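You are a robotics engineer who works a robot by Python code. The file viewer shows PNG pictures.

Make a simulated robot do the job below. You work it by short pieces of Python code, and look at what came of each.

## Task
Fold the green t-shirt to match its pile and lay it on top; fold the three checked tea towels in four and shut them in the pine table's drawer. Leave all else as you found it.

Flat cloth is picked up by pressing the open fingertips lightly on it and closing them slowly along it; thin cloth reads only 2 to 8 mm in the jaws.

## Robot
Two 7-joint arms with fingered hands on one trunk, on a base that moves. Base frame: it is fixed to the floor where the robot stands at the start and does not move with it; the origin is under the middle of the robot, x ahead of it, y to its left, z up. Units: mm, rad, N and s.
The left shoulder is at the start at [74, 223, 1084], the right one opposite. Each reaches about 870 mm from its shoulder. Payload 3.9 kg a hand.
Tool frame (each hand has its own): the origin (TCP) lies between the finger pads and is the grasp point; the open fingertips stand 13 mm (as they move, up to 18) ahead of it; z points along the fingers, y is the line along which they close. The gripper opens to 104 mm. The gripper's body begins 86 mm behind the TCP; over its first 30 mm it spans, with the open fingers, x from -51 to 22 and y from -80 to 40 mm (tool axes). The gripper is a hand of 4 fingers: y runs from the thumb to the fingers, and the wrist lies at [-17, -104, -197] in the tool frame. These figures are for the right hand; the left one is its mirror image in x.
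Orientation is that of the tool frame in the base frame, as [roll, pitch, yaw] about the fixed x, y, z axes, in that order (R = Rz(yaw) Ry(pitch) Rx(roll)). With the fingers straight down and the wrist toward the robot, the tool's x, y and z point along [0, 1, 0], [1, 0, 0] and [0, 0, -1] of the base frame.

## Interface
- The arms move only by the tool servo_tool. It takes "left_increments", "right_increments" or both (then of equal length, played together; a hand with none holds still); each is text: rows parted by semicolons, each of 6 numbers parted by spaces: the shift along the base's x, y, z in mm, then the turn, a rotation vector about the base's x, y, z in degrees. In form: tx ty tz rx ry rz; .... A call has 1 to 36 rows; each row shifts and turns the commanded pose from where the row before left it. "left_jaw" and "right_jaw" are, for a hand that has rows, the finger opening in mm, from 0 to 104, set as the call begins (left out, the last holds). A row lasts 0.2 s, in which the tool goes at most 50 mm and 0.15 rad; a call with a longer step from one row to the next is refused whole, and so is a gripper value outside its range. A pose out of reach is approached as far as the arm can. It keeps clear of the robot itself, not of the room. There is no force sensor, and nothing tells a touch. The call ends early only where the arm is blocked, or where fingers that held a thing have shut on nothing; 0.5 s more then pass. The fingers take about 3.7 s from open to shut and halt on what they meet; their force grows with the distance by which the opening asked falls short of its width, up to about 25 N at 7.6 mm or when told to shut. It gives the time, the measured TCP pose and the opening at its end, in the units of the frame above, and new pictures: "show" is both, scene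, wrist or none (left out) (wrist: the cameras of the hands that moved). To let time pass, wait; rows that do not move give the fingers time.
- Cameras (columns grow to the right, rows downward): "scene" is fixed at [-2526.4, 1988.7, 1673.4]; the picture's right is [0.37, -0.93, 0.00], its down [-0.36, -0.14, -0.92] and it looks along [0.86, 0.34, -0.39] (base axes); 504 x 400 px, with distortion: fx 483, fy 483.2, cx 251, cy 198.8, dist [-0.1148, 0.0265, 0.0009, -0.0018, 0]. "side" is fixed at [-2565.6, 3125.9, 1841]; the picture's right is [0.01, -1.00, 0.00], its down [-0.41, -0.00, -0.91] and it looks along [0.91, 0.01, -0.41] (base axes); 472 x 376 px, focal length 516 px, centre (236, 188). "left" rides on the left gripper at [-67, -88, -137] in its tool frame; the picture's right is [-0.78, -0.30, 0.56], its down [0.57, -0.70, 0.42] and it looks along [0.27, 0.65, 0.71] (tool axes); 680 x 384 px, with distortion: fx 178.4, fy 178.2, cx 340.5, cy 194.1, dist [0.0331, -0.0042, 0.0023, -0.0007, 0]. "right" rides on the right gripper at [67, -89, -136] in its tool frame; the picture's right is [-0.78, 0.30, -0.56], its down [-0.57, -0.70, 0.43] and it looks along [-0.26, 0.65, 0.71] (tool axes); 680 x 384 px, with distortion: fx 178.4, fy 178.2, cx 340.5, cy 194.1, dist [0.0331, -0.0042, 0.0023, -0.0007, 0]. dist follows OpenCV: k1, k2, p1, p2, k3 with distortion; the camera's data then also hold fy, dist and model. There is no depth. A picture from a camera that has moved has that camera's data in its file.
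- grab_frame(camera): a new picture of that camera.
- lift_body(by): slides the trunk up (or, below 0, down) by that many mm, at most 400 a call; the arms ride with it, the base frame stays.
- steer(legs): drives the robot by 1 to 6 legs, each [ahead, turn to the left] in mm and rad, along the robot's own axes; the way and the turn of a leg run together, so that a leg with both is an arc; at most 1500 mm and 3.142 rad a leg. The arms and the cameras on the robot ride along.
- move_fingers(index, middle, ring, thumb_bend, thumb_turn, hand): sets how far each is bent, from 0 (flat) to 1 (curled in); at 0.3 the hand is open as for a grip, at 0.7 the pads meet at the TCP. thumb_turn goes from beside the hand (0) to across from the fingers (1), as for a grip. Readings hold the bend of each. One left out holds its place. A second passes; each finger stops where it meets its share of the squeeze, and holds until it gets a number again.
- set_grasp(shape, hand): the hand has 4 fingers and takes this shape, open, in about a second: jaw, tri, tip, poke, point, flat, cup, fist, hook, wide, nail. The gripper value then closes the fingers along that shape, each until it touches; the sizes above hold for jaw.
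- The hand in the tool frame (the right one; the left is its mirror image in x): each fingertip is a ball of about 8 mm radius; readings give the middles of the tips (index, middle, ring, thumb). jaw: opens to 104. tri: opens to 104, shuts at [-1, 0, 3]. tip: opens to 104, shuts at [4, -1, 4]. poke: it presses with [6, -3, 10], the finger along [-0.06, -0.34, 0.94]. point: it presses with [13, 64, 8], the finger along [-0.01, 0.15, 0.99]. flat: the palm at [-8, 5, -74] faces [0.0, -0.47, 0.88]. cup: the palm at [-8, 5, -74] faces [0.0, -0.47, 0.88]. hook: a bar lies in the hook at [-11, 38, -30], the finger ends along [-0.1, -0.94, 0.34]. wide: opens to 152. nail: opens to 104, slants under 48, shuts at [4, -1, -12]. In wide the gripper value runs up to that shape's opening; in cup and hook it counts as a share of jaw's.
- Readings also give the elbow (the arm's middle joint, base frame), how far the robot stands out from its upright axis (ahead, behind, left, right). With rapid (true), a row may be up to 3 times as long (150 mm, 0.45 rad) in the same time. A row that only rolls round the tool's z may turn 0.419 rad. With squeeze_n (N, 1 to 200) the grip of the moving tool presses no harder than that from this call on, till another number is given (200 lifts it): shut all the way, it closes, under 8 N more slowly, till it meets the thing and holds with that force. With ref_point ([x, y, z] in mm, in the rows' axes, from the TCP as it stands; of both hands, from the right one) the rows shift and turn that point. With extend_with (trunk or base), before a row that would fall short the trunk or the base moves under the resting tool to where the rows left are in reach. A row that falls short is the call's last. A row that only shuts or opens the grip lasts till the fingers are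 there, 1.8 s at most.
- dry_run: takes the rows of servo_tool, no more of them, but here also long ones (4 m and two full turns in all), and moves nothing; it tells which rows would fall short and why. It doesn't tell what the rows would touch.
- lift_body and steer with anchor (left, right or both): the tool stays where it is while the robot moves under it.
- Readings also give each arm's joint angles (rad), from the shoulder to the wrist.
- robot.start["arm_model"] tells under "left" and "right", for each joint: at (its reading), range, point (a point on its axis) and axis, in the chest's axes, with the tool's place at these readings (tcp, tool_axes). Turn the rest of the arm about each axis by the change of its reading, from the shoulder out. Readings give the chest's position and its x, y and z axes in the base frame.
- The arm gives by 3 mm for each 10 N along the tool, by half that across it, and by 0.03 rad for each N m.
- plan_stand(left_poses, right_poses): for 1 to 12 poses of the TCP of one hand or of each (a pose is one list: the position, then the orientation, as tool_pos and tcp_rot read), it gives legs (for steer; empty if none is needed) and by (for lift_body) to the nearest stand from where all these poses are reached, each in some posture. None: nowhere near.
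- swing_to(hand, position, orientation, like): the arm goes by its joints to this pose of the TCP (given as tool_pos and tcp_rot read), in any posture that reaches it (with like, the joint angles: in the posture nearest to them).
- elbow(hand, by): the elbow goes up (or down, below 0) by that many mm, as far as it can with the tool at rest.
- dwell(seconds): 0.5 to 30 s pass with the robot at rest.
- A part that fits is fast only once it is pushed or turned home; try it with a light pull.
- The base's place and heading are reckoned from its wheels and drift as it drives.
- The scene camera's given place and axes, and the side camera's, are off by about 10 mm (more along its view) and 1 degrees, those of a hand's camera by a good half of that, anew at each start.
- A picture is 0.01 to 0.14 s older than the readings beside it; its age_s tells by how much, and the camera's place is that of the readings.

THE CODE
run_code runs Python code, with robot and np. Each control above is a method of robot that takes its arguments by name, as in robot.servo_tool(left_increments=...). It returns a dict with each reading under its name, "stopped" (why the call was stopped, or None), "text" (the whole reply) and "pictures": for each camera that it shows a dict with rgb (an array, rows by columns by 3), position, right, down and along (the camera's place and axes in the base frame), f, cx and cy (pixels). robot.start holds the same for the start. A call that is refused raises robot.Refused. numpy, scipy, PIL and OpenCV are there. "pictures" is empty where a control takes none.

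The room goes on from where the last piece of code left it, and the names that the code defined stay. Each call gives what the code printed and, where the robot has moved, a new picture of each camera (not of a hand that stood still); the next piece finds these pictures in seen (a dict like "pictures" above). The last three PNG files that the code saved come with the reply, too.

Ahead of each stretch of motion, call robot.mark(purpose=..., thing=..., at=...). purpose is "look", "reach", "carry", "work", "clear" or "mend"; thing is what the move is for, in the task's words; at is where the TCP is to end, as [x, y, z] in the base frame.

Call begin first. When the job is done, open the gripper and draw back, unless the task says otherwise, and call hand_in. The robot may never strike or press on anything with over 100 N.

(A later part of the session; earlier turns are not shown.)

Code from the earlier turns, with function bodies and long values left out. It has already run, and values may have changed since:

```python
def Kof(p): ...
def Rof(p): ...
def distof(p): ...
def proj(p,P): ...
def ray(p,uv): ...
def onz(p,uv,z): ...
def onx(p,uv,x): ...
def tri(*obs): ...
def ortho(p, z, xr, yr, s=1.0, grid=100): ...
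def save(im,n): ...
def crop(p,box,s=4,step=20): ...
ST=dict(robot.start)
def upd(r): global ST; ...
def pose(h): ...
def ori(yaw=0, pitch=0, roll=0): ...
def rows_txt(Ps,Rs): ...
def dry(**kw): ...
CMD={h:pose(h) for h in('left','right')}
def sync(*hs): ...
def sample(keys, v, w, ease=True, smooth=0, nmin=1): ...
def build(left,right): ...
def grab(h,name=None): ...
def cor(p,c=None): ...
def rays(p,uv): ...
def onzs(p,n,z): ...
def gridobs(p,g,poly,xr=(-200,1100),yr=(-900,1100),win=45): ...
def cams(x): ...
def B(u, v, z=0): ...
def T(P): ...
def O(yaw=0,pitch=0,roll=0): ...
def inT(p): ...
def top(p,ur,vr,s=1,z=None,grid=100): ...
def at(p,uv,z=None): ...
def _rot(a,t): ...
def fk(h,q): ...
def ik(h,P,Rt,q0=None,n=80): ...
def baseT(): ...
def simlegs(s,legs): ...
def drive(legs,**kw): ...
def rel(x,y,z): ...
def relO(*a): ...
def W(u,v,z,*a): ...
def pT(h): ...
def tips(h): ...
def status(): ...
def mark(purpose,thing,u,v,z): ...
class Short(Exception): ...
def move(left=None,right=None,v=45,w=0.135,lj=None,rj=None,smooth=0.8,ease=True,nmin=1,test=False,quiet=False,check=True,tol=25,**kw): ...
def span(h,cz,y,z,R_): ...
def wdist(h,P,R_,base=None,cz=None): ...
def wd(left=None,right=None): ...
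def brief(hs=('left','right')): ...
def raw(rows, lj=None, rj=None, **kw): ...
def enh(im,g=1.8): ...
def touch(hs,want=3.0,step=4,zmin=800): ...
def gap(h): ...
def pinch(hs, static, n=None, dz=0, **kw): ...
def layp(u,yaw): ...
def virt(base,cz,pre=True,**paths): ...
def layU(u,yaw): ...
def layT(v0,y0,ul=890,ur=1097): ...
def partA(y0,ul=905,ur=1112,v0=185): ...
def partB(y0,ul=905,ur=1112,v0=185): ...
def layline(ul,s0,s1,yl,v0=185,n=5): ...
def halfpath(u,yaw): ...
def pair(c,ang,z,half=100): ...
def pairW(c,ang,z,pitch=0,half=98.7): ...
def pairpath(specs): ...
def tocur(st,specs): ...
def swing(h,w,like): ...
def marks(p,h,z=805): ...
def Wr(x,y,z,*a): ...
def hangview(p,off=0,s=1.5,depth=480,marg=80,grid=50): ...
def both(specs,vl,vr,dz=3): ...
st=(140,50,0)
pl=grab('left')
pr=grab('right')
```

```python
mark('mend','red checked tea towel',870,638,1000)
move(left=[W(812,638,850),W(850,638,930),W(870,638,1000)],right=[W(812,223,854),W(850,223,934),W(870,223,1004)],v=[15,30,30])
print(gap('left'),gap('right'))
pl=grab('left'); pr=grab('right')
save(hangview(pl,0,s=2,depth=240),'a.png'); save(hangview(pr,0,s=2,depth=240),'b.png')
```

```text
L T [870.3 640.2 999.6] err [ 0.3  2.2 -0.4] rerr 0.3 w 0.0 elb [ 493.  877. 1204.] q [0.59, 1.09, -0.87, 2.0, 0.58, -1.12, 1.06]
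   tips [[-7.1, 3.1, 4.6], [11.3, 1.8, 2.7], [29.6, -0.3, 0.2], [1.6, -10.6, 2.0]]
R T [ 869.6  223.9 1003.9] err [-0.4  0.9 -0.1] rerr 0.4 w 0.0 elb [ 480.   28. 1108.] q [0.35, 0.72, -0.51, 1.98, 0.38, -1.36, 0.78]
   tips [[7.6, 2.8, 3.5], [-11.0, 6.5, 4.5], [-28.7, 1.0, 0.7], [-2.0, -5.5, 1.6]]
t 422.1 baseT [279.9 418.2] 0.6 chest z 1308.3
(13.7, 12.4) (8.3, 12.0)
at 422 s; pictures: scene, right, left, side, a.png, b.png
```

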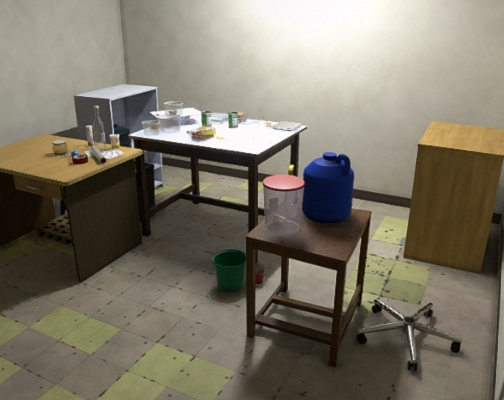

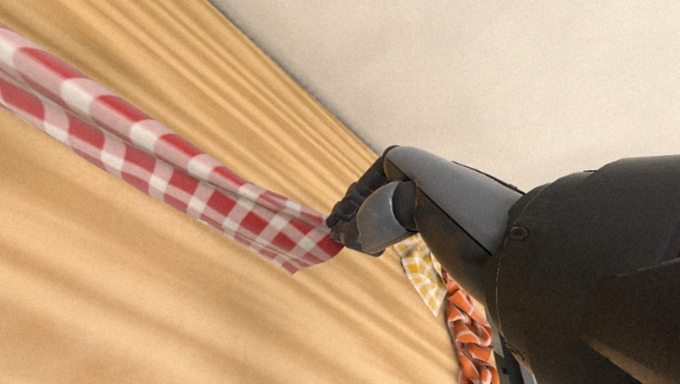

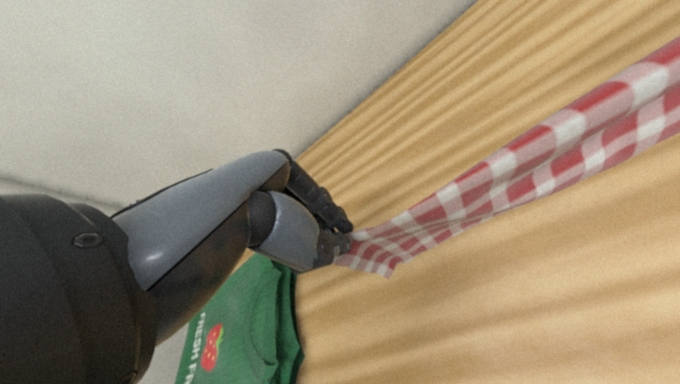

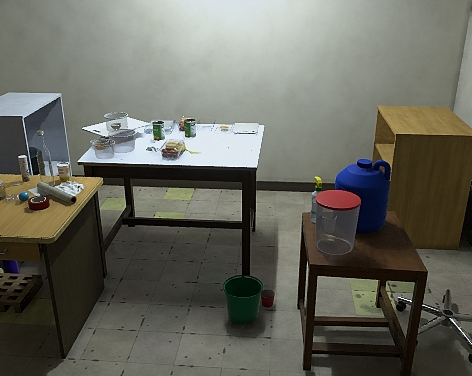

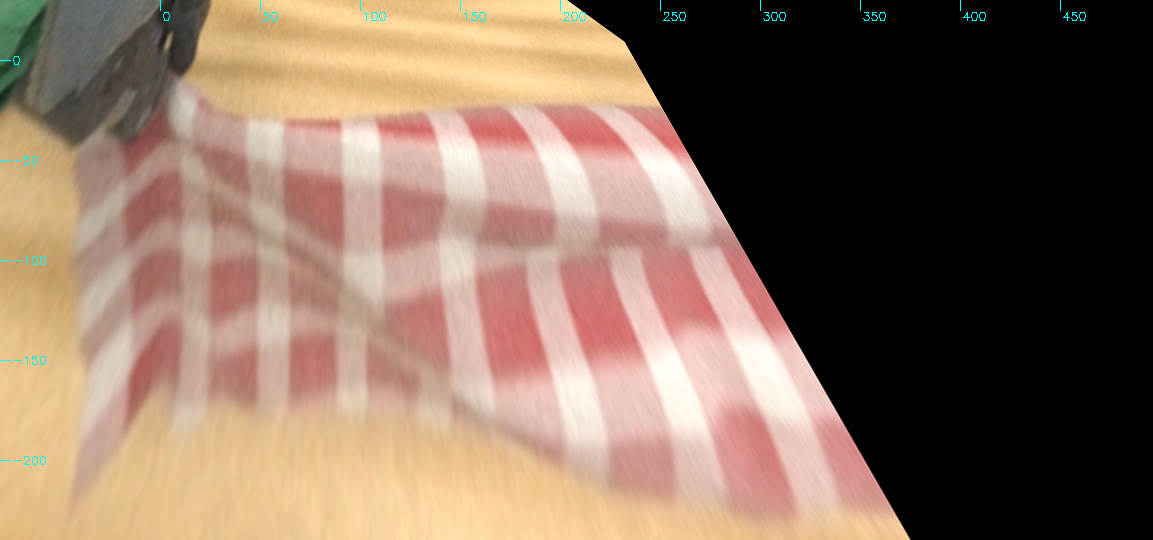

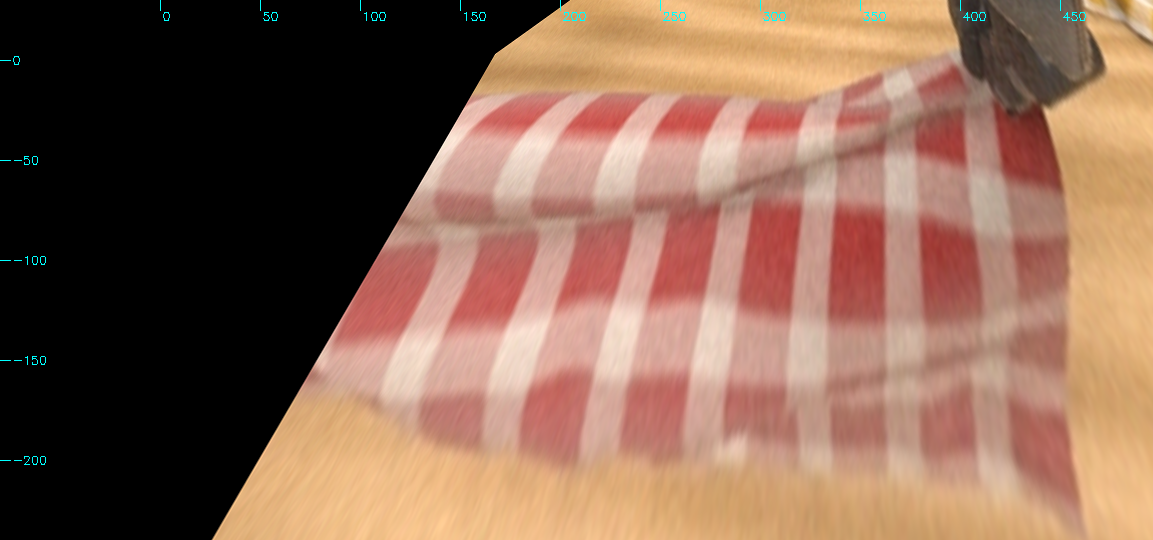

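```python
mark('carry','red checked tea towel',730,270,1000)
legs=[(0,np.radians(68.6)),(-394,0),(0,np.radians(-69.2))]
print(simlegs(baseT(),legs))
drive(legs); status()
print(gap('left'),gap('right'))
pl=grab('left'); pr=grab('right')
save(top(pl,(500,1350),(-500,450),1.1,z=806,grid=50),'a.png');save(top(pr,(500,1350),(-500,450),1.1,z=806,grid=50),'b.png')
```

```text
[140.3  49.7   0. ]
steer None baseT [145.3  44.1] 0.3037351556525236 out [640.0, 240.0, 530.0, 480.0]
L T [737.9 261.7 999.6] err [0. 0. 0.] rerr 0.0 w 0.0 elb [ 362.  502. 1204.] q [0.58, 1.09, -0.87, 2.0, 0.58, -1.12, 1.06]
   tips [[-6.7, 1.1, 4.0], [11.6, 1.9, 3.8], [29.6, -0.3, 0.2], [3.9, -9.6, 1.6]]
R T [ 735.1 -153.9 1003.7] err [0. 0. 0.] rerr 0.0 w 0.0 elb [ 345. -349. 1110.] q [0.36, 0.73, -0.52, 1.98, 0.38, -1.36, 0.79]
   tips [[7.5, -0.7, 2.9], [-10.6, 9.5, 6.2], [-28.7, 1.0, 0.7], [-3.5, -1.6, 0.3]]
t 431.1 baseT [145.3  44.1] 0.3 chest z 1308.8
(10.7, 11.5) (0.9, 11.1)
at 431 s; pictures: scene, right, left, side, a.png, b.png
```

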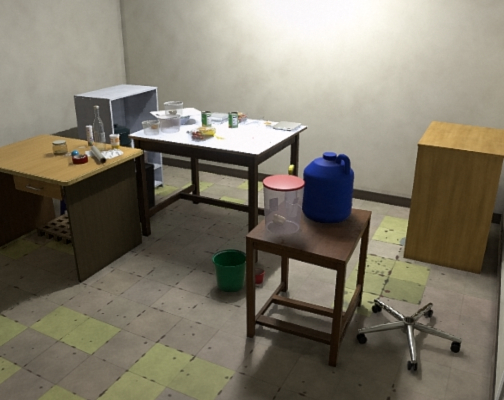

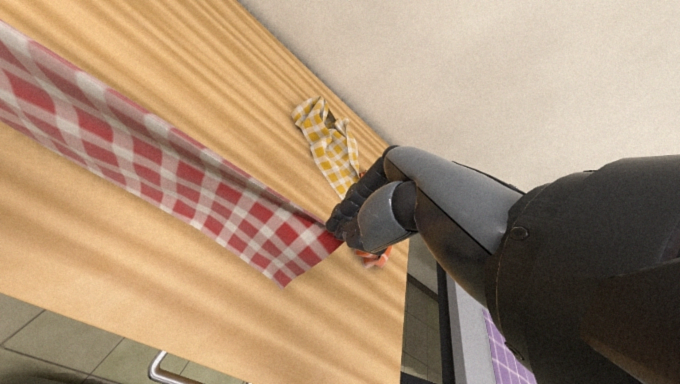

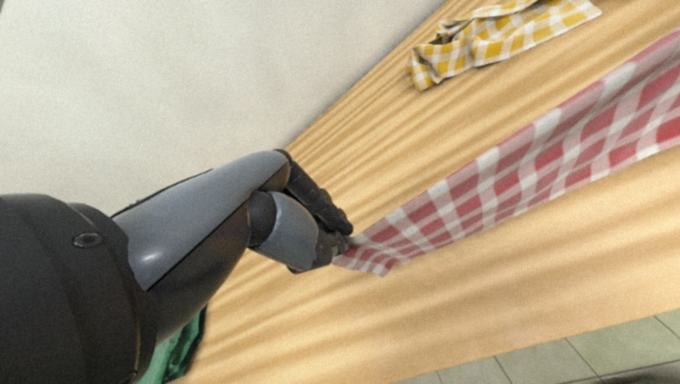

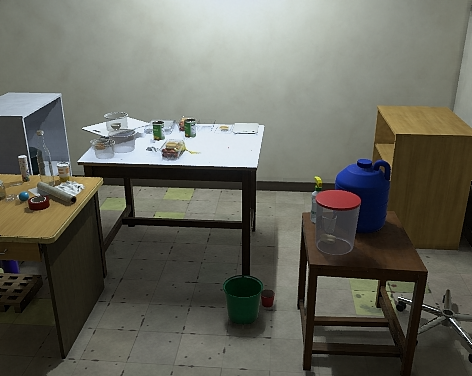

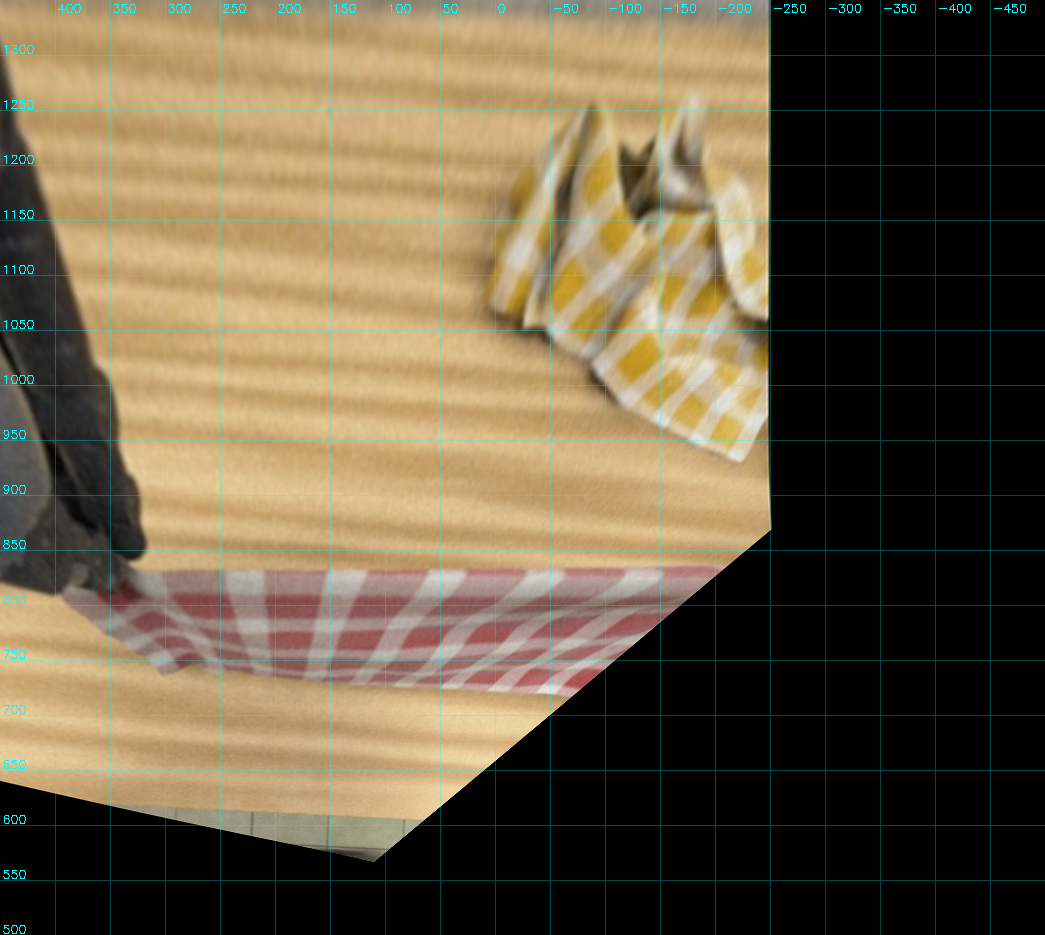

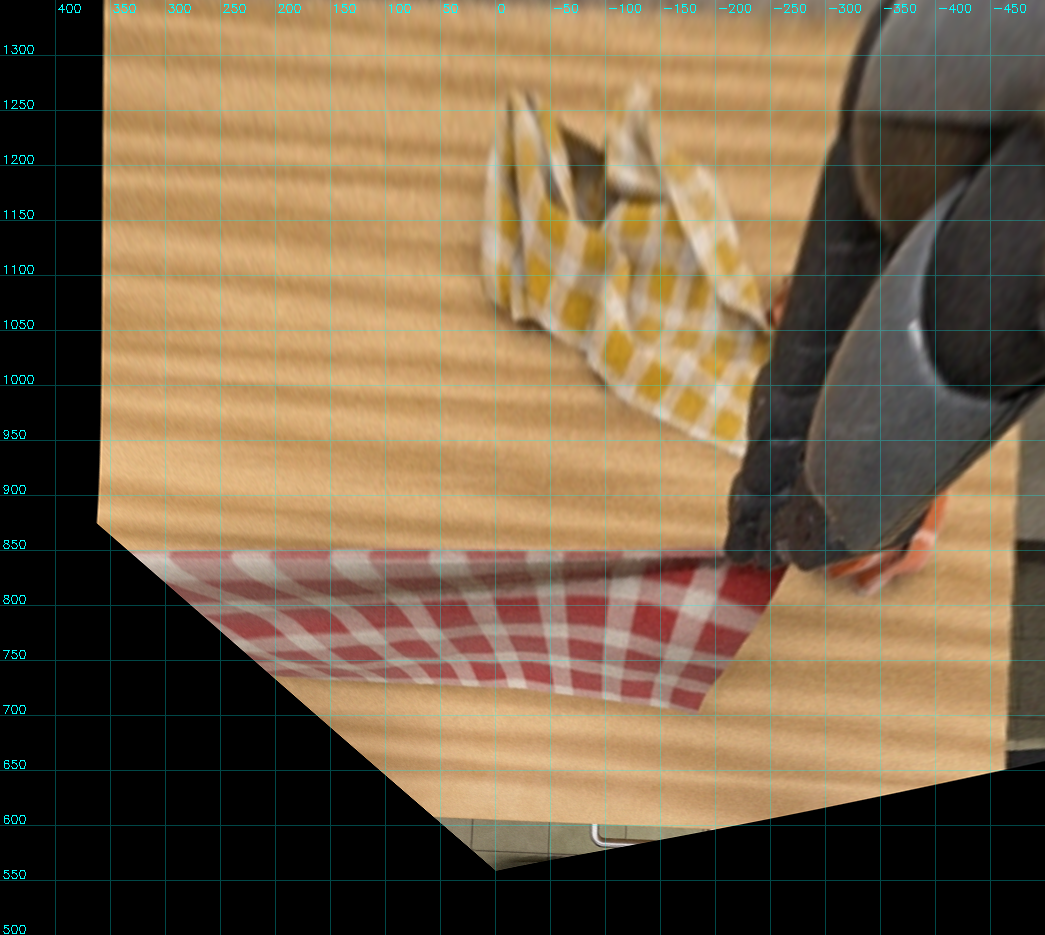

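```python
mark('carry','red checked tea towel',682,275,822)
L,Rr=both([(860,1000,0),(840,955,0),(795,912,0),(705,835,0),(682,822,0)],277,-137,dz=4)
if move(left=L,right=Rr,test=True): move(left=L,right=Rr,v=[30,18,18,20,12])
pl=grab('left'); pr=grab('right')
save(top(pl,(600,900),(-100,340),2.4,z=808,grid=50),'a.png');save(top(pr,(600,900),(-200,240),2.4,z=808,grid=50),'b.png')
```

```text
10 rows: every row is in reach
L T [681.9 276.4 822.2] err [-0.1 -0.6  0.2] rerr 0.3 w 0.0 elb [ 307.  483. 1132.] q [0.29, 0.93, -0.98, 1.75, 0.15, -0.82, 1.2]
   tips [[-7.2, 1.1, 3.6], [11.6, 1.9, 3.8], [29.6, -0.3, 0.2], [3.9, -9.6, 1.6]]
R T [ 682.1 -136.8  827. ] err [0.1 0.2 1. ] rerr 0.4 w 0.0 elb [ 276. -325. 1066.] q [0.12, 0.61, -0.7, 1.75, 0.04, -0.98, 0.91]
   tips [[7.4, -1.3, 2.0], [-10.6, 9.5, 6.2], [-28.7, 1.0, 0.7], [-3.5, -1.6, 0.3]]
t 435.7 baseT [145.3  44.1] 0.3 chest z 1309.6
at 436 s; pictures: scene, right, left, side, a.png, b.png
```

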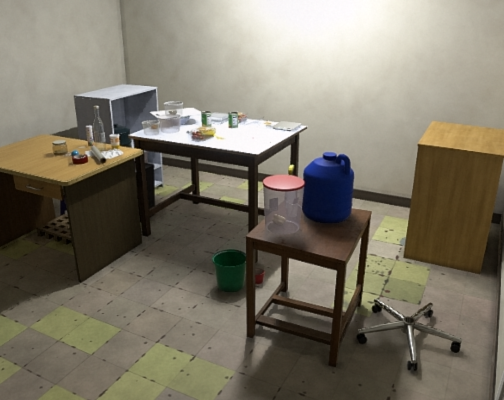

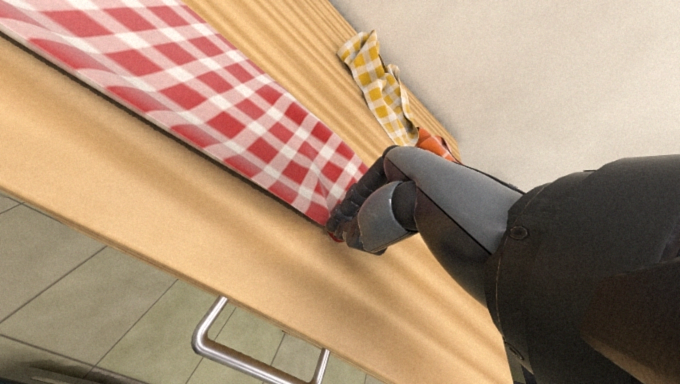

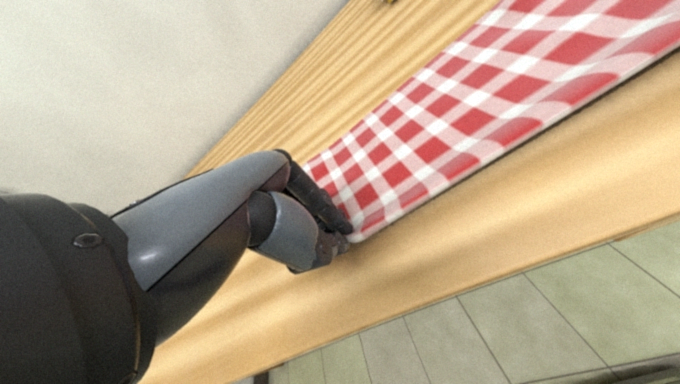

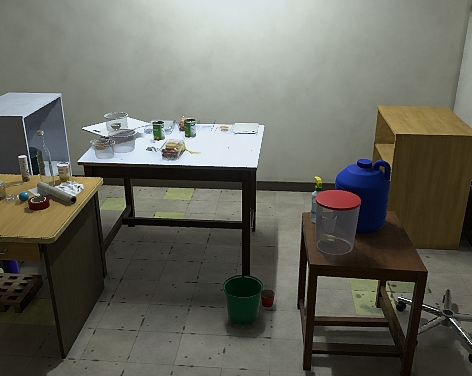

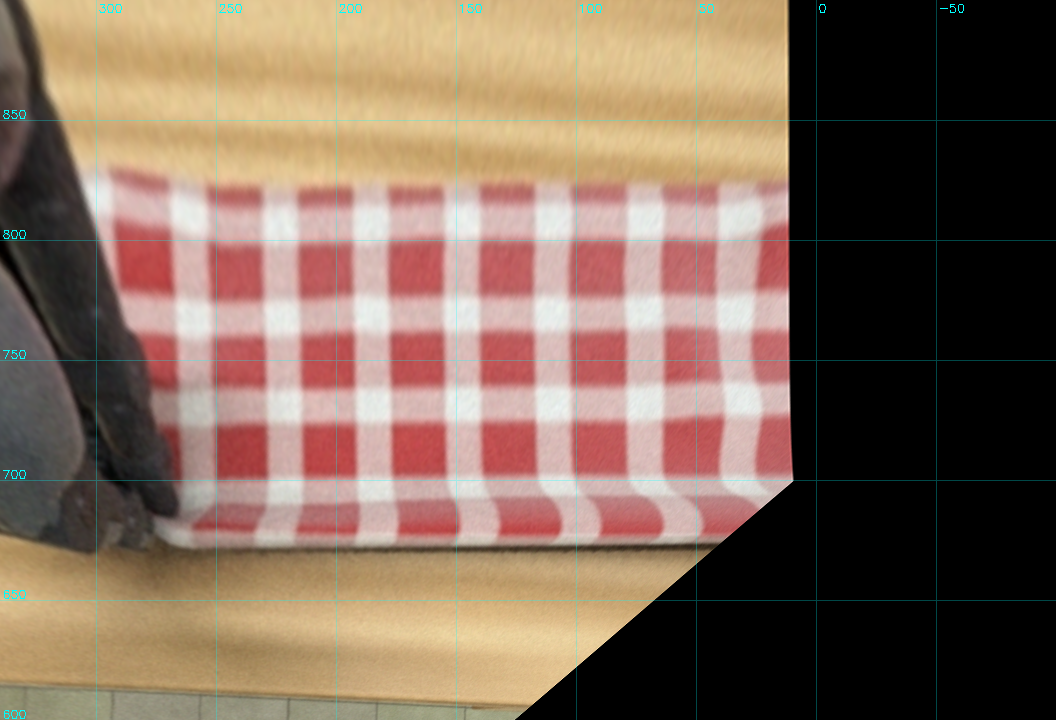

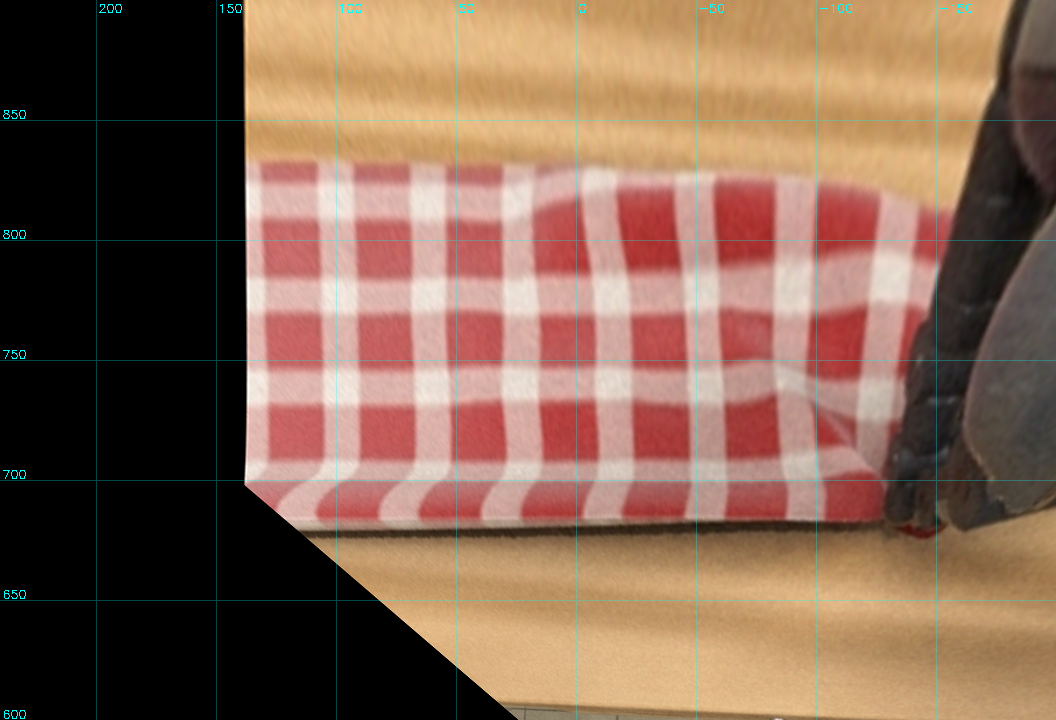

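```python
mark('mend','red checked tea towel',654,277,824)
move(left=[W(668,277,824),W(658,277,822)],right=[W(665,-137,832),W(650,-137,826)],v=10)
pl=grab('left'); pr=grab('right')
save(top(pr,(580,880),(-200,240),2.4,z=808,grid=50),'b.png')
```

```text
L T [657.9 276.6 822.2] err [-0.1 -0.4  0.2] rerr 0.3 w 0.0 elb [ 289.  491. 1134.] q [0.23, 0.96, -0.96, 1.83, 0.1, -0.83, 1.23]
   tips [[-7.2, 1.1, 3.6], [11.6, 1.9, 3.8], [29.6, -0.3, 0.2], [3.9, -9.6, 1.6]]
R T [ 649.5 -137.   826.4] err [-0.5 -0.   0.4] rerr 0.1 w 0.0 elb [ 252. -335. 1068.] q [0.03, 0.65, -0.71, 1.84, -0.01, -0.99, 0.94]
   tips [[7.4, -1.3, 2.0], [-10.6, 9.5, 6.2], [-28.7, 1.0, 0.7], [-3.5, -1.6, 0.3]]
t 437.1 baseT [145.3  44.1] 0.3 chest z 1308.7
at 437 s; pictures: scene, right, left, side, b.png
```

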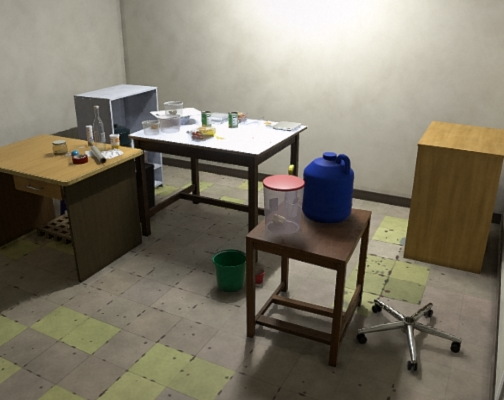

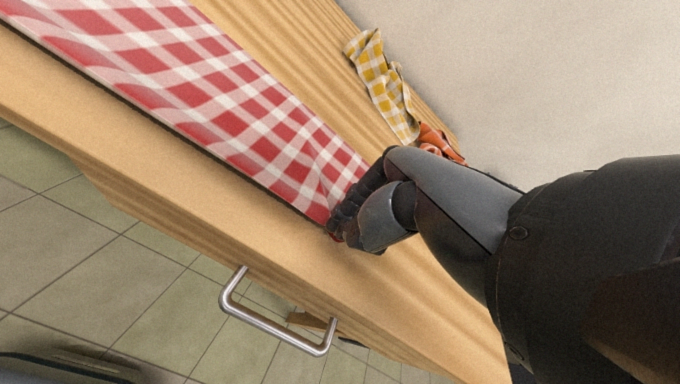

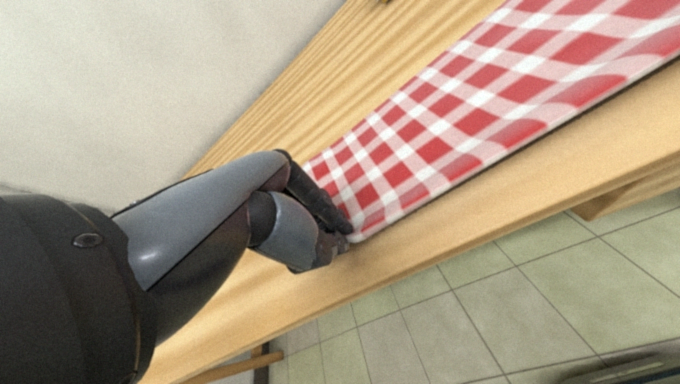

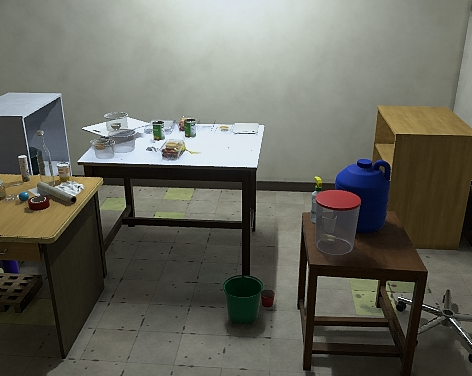

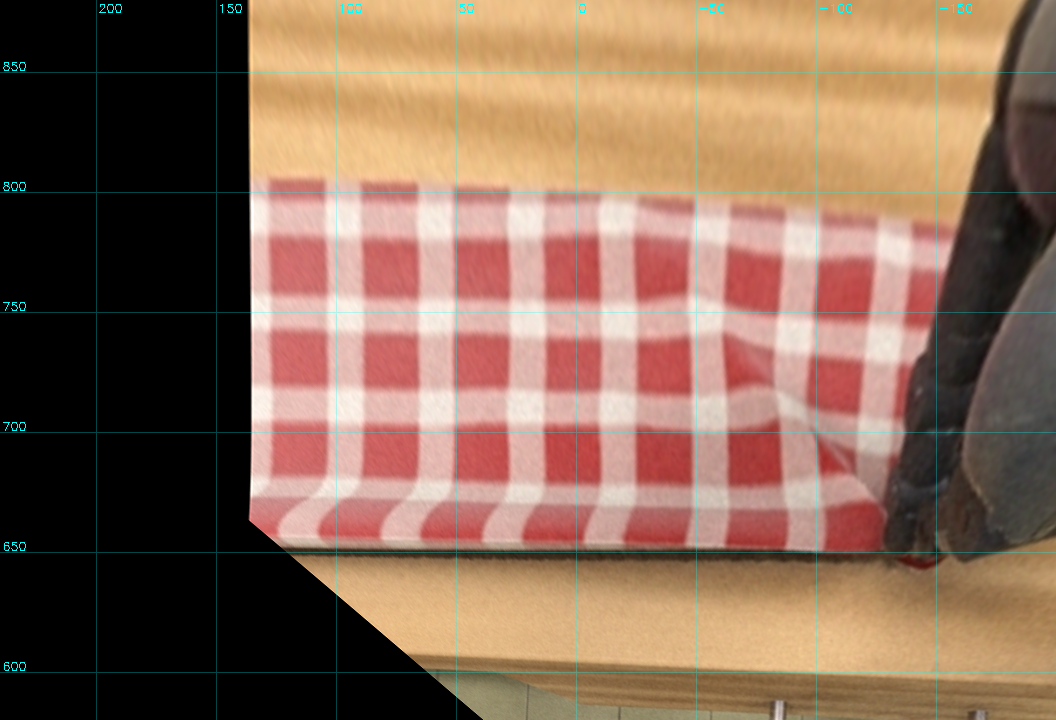

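```python
pr_old=pr
print([at(pr,uv,705).round() for uv in [(224,303),(322,351),(243,268),(334,320)]])
mark('clear','red checked tea towel',640,277,900)
raw({'left':[(-2.8,0,0)]*7,'right':[(-2.8,0,0)]*7},lj=44,rj=44)
mark('reach','drawer handle',470,-165,800)
L=[W(636,277,865),W(660,230,950,-40,0,0)]
Rr=[W(628,-137,868),W(480,-165,830,2,35,0)]
if move(left=L,right=Rr,test=True): move(left=L,right=Rr,v=[20,45],rj=60)
upd(robot.lift_body(by=1200-ST['chest position'][2],anchor='both')); sync(); status()
pl=grab('left'); pr=grab('right')
save(top(pl,(580,880),(-200,340),2,z=808,grid=50),'a.png'); save(enh(pr['rgb'],0.8),'b.png')
```

```text
[array([569., -94., 705.]), array([ 565., -225.,  705.]), array([605., -90., 705.]), array([ 598., -230.,  705.])]
8 rows: every row is in reach
L T [659.8 230.2 950.4] err [-0.2  0.2  0.4] rerr 0.2 w 44.1 elb [ 336.  531. 1249.] q [0.6, 1.31, -1.08, 2.13, 0.86, -0.64, 0.44]
   tips [[-9.2, 29.8, 4.2], [10.7, 29.4, 3.9], [32.2, 30.3, 0.1], [0.8, -31.5, 2.9]]
R T [ 479.9 -165.6  830.1] err [-0.1 -0.6  0.1] rerr 0.3 w 58.9 elb [  48. -338. 1132.] q [-0.72, 0.7, -0.47, 1.85, -1.96, -0.52, 2.45]
   tips [[9.9, 38.0, 4.2], [-11.7, 38.5, 3.9], [-32.5, 37.0, 0.1], [0.0, -39.7, 3.3]]
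t 441.4 baseT [145.3  44.1] 0.3 chest z 1309.4
L T [659.7 229.8 950.5] err [0. 0. 0.] rerr 0.0 w 44.1 elb [ 331.  541. 1204.] q [0.78, 1.49, -0.98, 2.29, 1.17, -0.76, 0.42]
   tips [[-9.2, 29.8, 4.2], [10.7, 29.4, 3.9], [32.2, 30.3, 0.1], [0.8, -31.5, 2.9]]
R T [ 479.5 -165.3  830.4] err [0. 0. 0.] rerr 0.0 w 58.9 elb [  -6. -319. 1064.] q [-0.96, 0.66, -0.3, 2.22, -1.72, -0.35, 2.1]
   tips [[9.9, 38.0, 4.2], [-11.7, 38.5, 3.9], [-32.5, 37.0, 0.1], [0.0, -39.7, 3.3]]
t 443.7 baseT [145.3  44.1] 0.3 chest z 1199.2
at 444 s; pictures: scene, right, left, side, a.png, b.png
```

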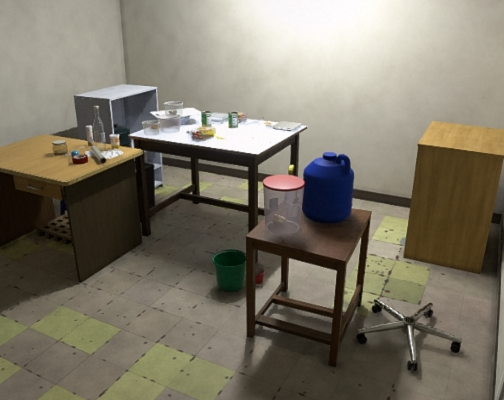

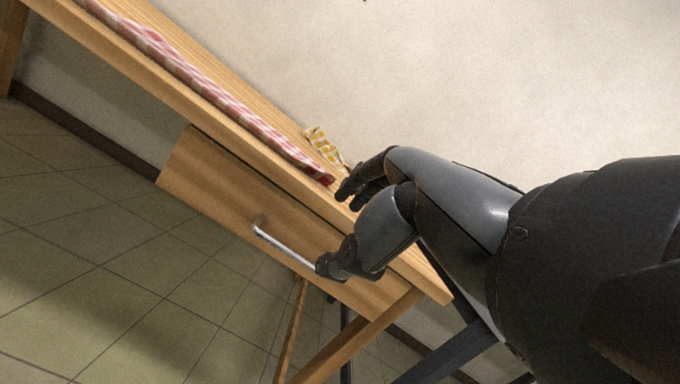

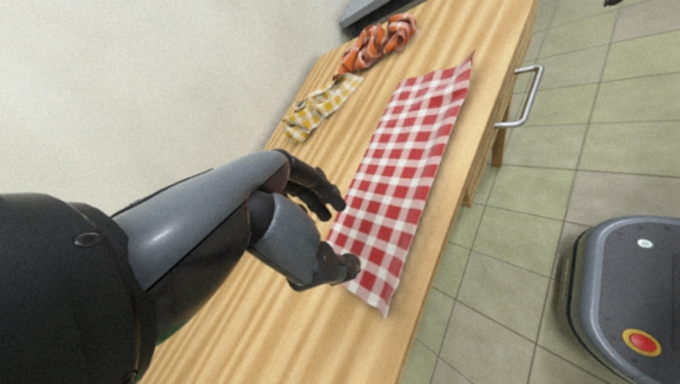

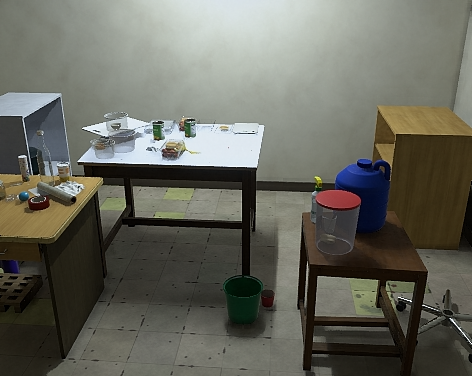

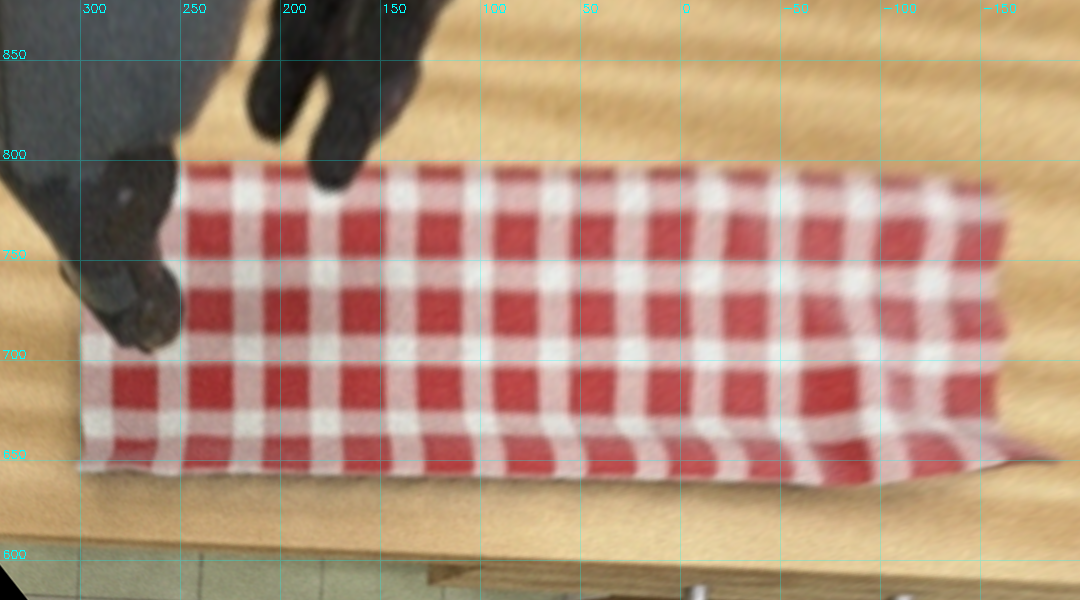

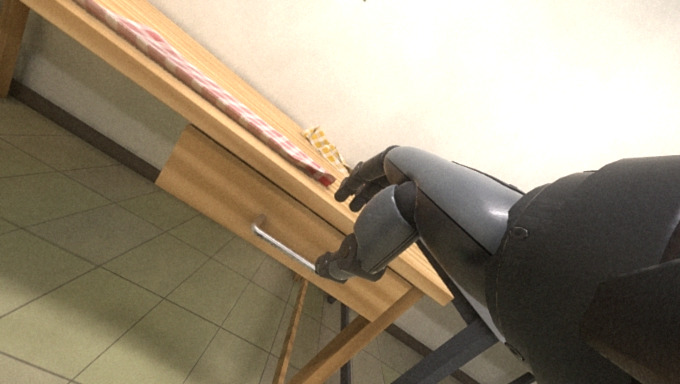

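```python
print(tri((inT(pr_old),(224,303)),(inT(pr),(256,230)),(inT(pl),(523,123))))
print(tri((inT(pr_old),(322,351)),(inT(pl),(541,67))))
print('post',tri((inT(pr_old),(243,268)),(inT(pr),(260,220))))
def onplane(p,uv,u0,slope=0.035):
    q=inT(p); o=q['position']; d=at(p,uv,700)-o; n=np.array([1,-slope,0]); t=(u0-o@n)/(d@n); return (o+t*d).round()
for uv in [(190,124),(156,183),(372,321),(412,285),(240,152),(225,130)]: print(uv,onplane(pr,uv,610))
save(crop(dict(pr,rgb=enh(pr['rgb'],0.8)),(140,100,440,340),3.4),'b.png')
```

```text
(array([564.9, -96. , 713.4]), array([4.5, 7.2, 8.1]))
(array([ 559.1, -217.8,  717.2]), array([5.2, 5.2]))
post (array([604.3, -93.4, 709.6]), array([3.3, 3.3]))
(190, 124) [612.  56. 778.]
(156, 183) [612.  58. 669.]
(372, 321) [ 596. -395.  654.]
(412, 285) [ 596. -397.  769.]
(240, 152) [609. -16. 787.]
(225, 130) [611.  16. 801.]
at 444 s; pictures: b.png
```

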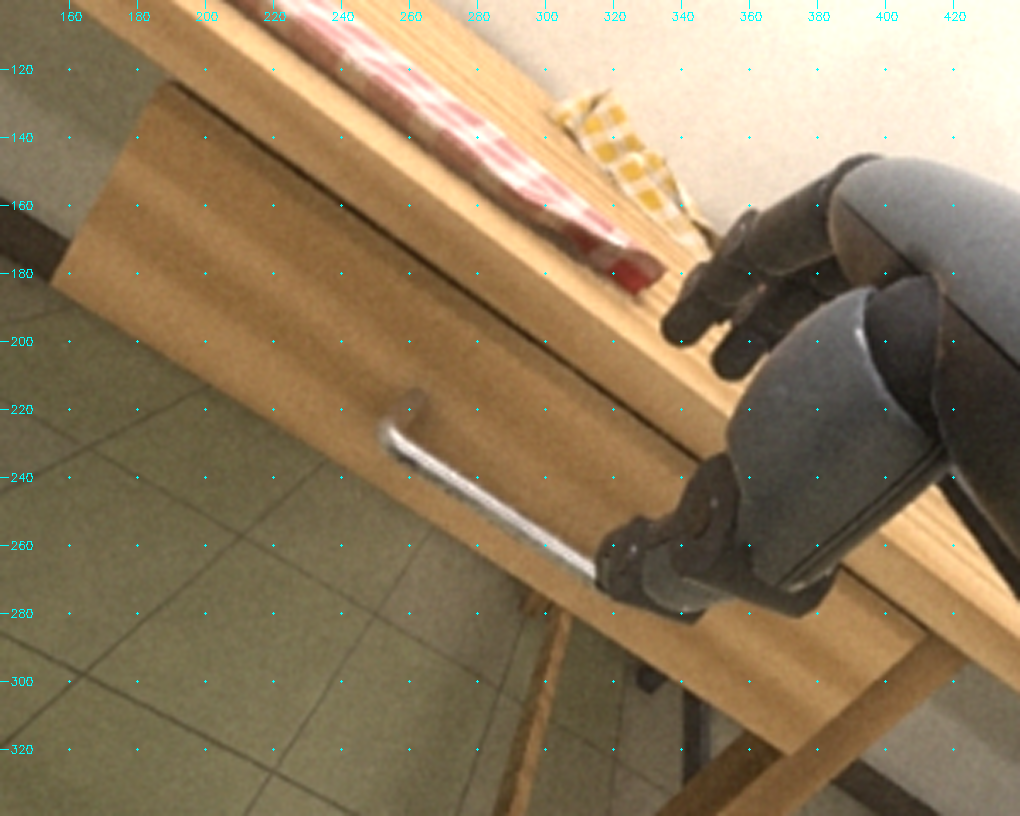

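```python
Rr=[W(520,-157,755,-2,50,0),W(550,-158,724),W(565,-159,710)]
pull=[W(565-d,-159+0.035*d,710) for d in (100,200,320)]
ok=move(right=Rr+pull,test=True)
if ok:
    mark('reach','drawer handle',565,-159,710)
    move(right=Rr[:2],v=[35,18],rj=40)
    pr=grab('right'); save(crop(dict(pr,rgb=enh(pr['rgb'],0.7)),(200,120,440,340),4),'b.png')
```

```text
13 rows: every row is in reach
L T [659.7 229.8 950. ] err [ 0.   0.  -0.5] rerr 0.0 w 44.1 elb [ 331.  541. 1204.] q [0.78, 1.49, -0.98, 2.29, 1.17, -0.76, 0.42]
   tips [[-9.2, 29.8, 4.2], [10.7, 29.4, 3.9], [32.2, 30.3, 0.1], [0.8, -31.5, 2.9]]
R T [ 550.7 -158.3  724.3] err [ 0.7 -0.3  0.3] rerr 0.5 w 40.3 elb [ 101. -320.  973.] q [-0.48, 0.6, -0.54, 1.61, -2.12, -0.77, 2.59]
   tips [[8.7, 28.0, 4.2], [-10.6, 28.4, 3.9], [-31.7, 27.4, 0.0], [0.5, -28.9, 3.0]]
t 445.7 baseT [145.3  44.1] 0.3 chest z 1199.0
at 446 s; pictures: scene, right, side, b.png
```

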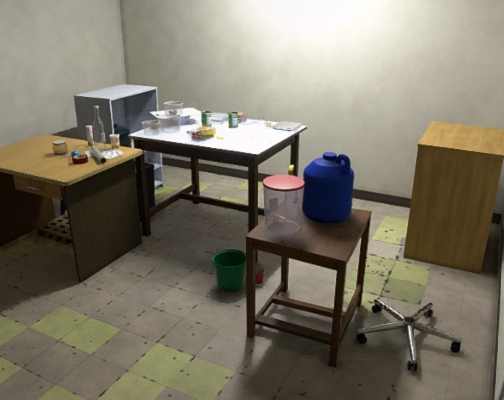

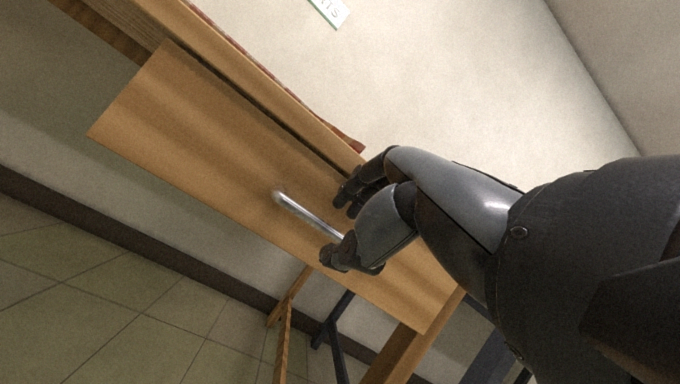

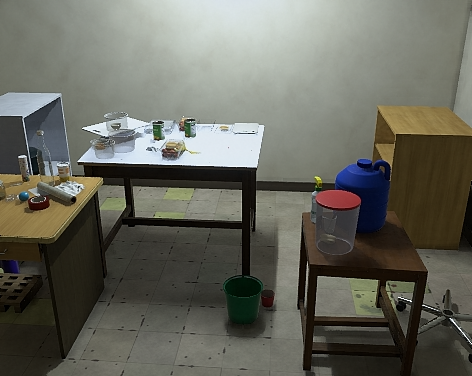

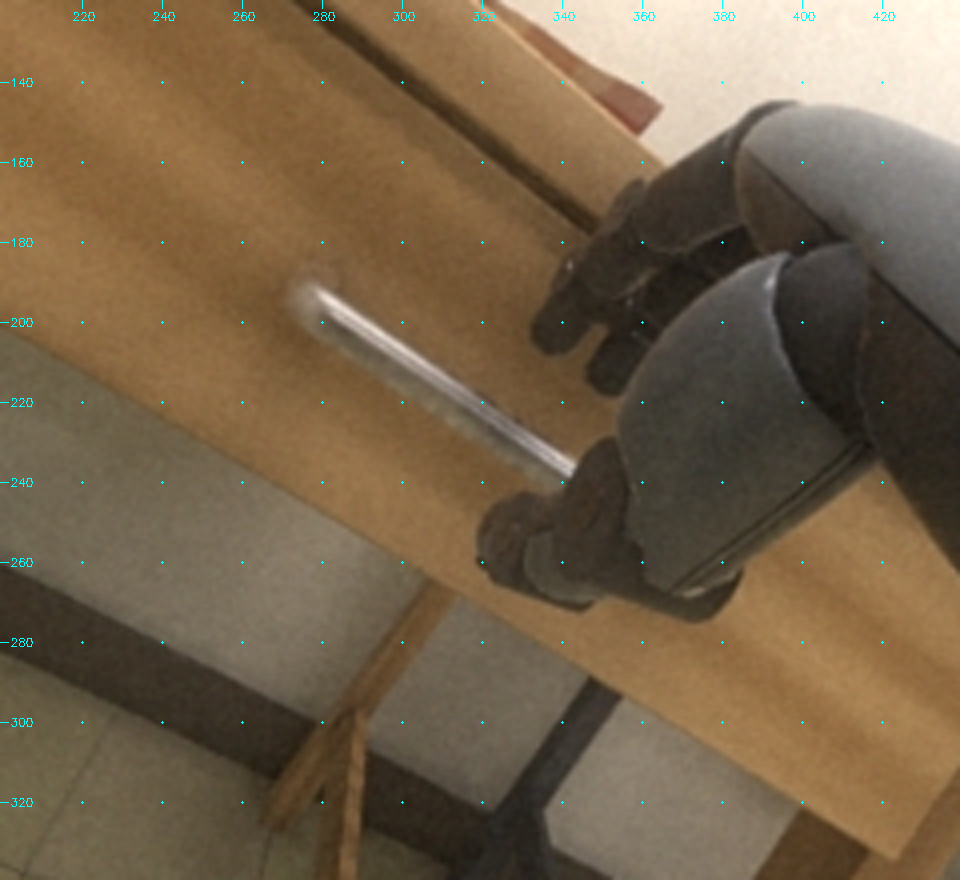

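```python
P,e=tri((inT(pr_old),(224,303)),(inT(pr),(277,196))); print(P,e)
bar=np.array([P[0]-0.035*(P[1]+159),-159,P[2]]); print(bar)
tcp=bar+5*np.array([0.77,0,-0.64])
move(right=[W(*tcp)],v=12,quiet=True)
raw({'right':[(0,0,0)]*8},rj=0)
brief(['right']); print(pT('right'))
pr=grab('right'); save(crop(dict(pr,rgb=enh(pr['rgb'],0.7)),(200,120,440,340),4),'b.png')
```

```text
[568.8 -94.4 712.5] [0.5 0.5]
[ 566.5 -159.   712.5]
R cmd z 709.3 err [ 1.6 -0.1 -3.6] rot [-0.1 -0.2  0.1] w 0.0 tips [[7.1, 5.9, 3.4], [-10.6, 4.4, 3.2], [-30.0, 9.3, 0.2], [-0.7, -5.7, 1.9]] [0.71, 0.71, 0.7, 0.7, 1.0]
[ 572.  -159.1  705.7]
at 450 s; pictures: scene, right, side, b.png
```

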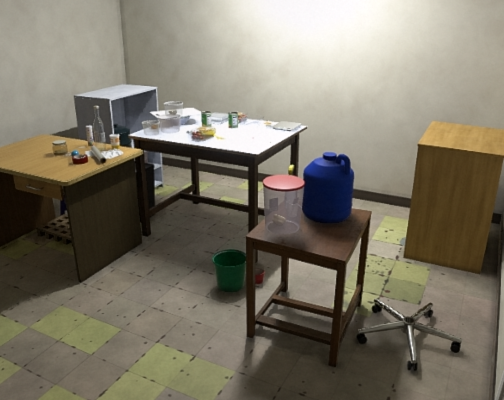

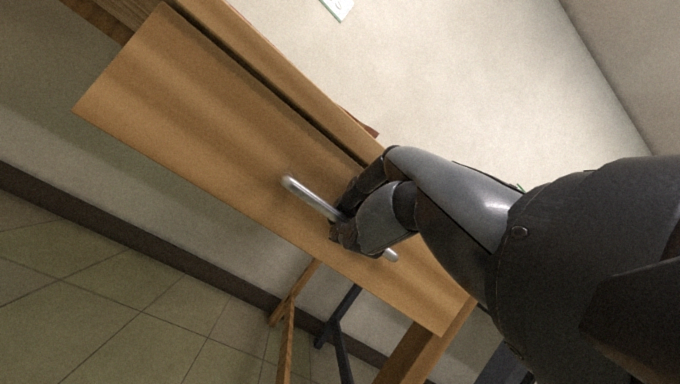

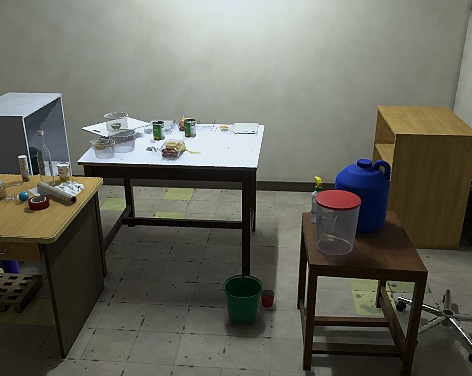

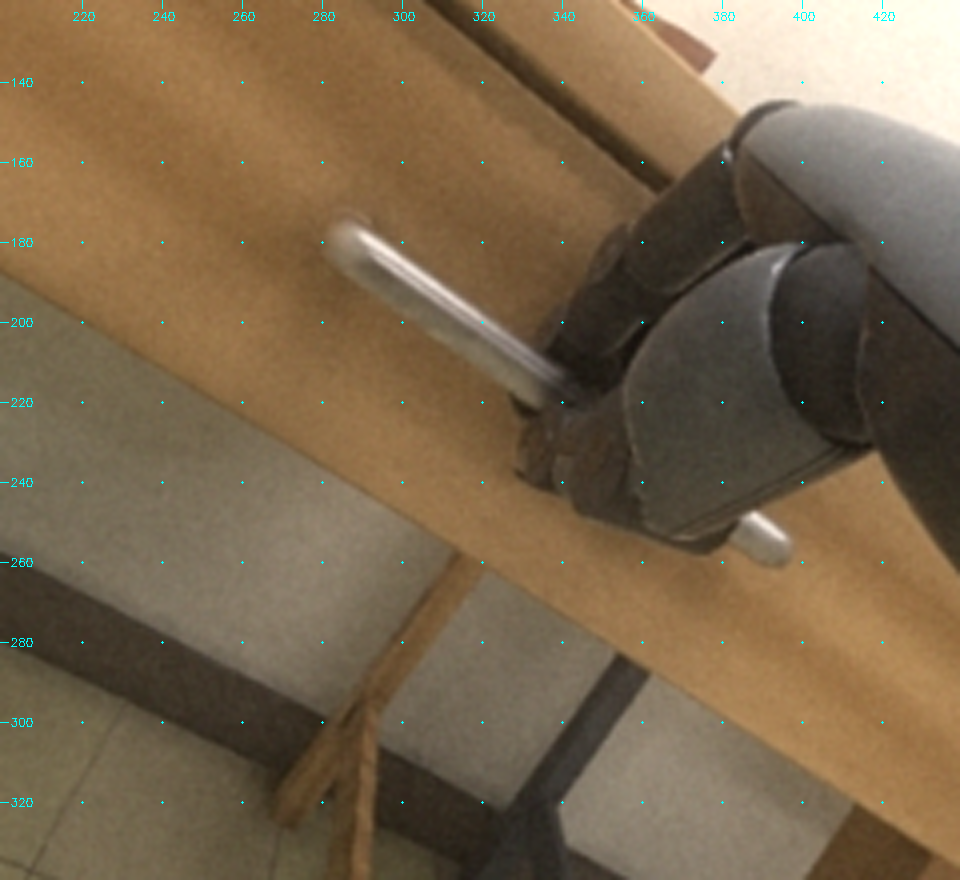

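```python
mark('work','drawer',272,-149,706)
def dW(d,z=706.5): return W(571-d,-159+0.035*d,z)
move(right=[dW(30)],v=10,quiet=True); brief(['right'])
e=T(pose('right')[0]-CMD['right'][0])
if abs(e[0])<9:
    move(right=[dW(230)],v=24,quiet=True); brief(['right'])
pl=grab('left'); pr=grab('right'); save(enh(pl['rgb'],0.8),'a.png')
```

```text
R cmd z 706.5 err [ 2.  -0.2 -3.1] rot [-0.  -0.1  0.2] w 0.0 tips [[7.1, 5.9, 3.4], [-10.9, 3.5, 3.3], [-30.1, 8.4, -1.1], [-0.5, -6.0, 1.6]] [0.71, 0.71, 0.7, 0.7, 1.0]
R cmd z 706.5 err [ 2.3 -0.1 -5.1] rot [ 0.  -0.1  0.1] w 0.0 tips [[6.5, 5.4, 1.9], [-11.7, 1.8, 2.9], [-30.1, 8.4, -1.1], [-0.1, -5.9, 0.6]] [0.71, 0.72, 0.7, 0.7, 1.0]
at 454 s; pictures: scene, right, side, a.png
```

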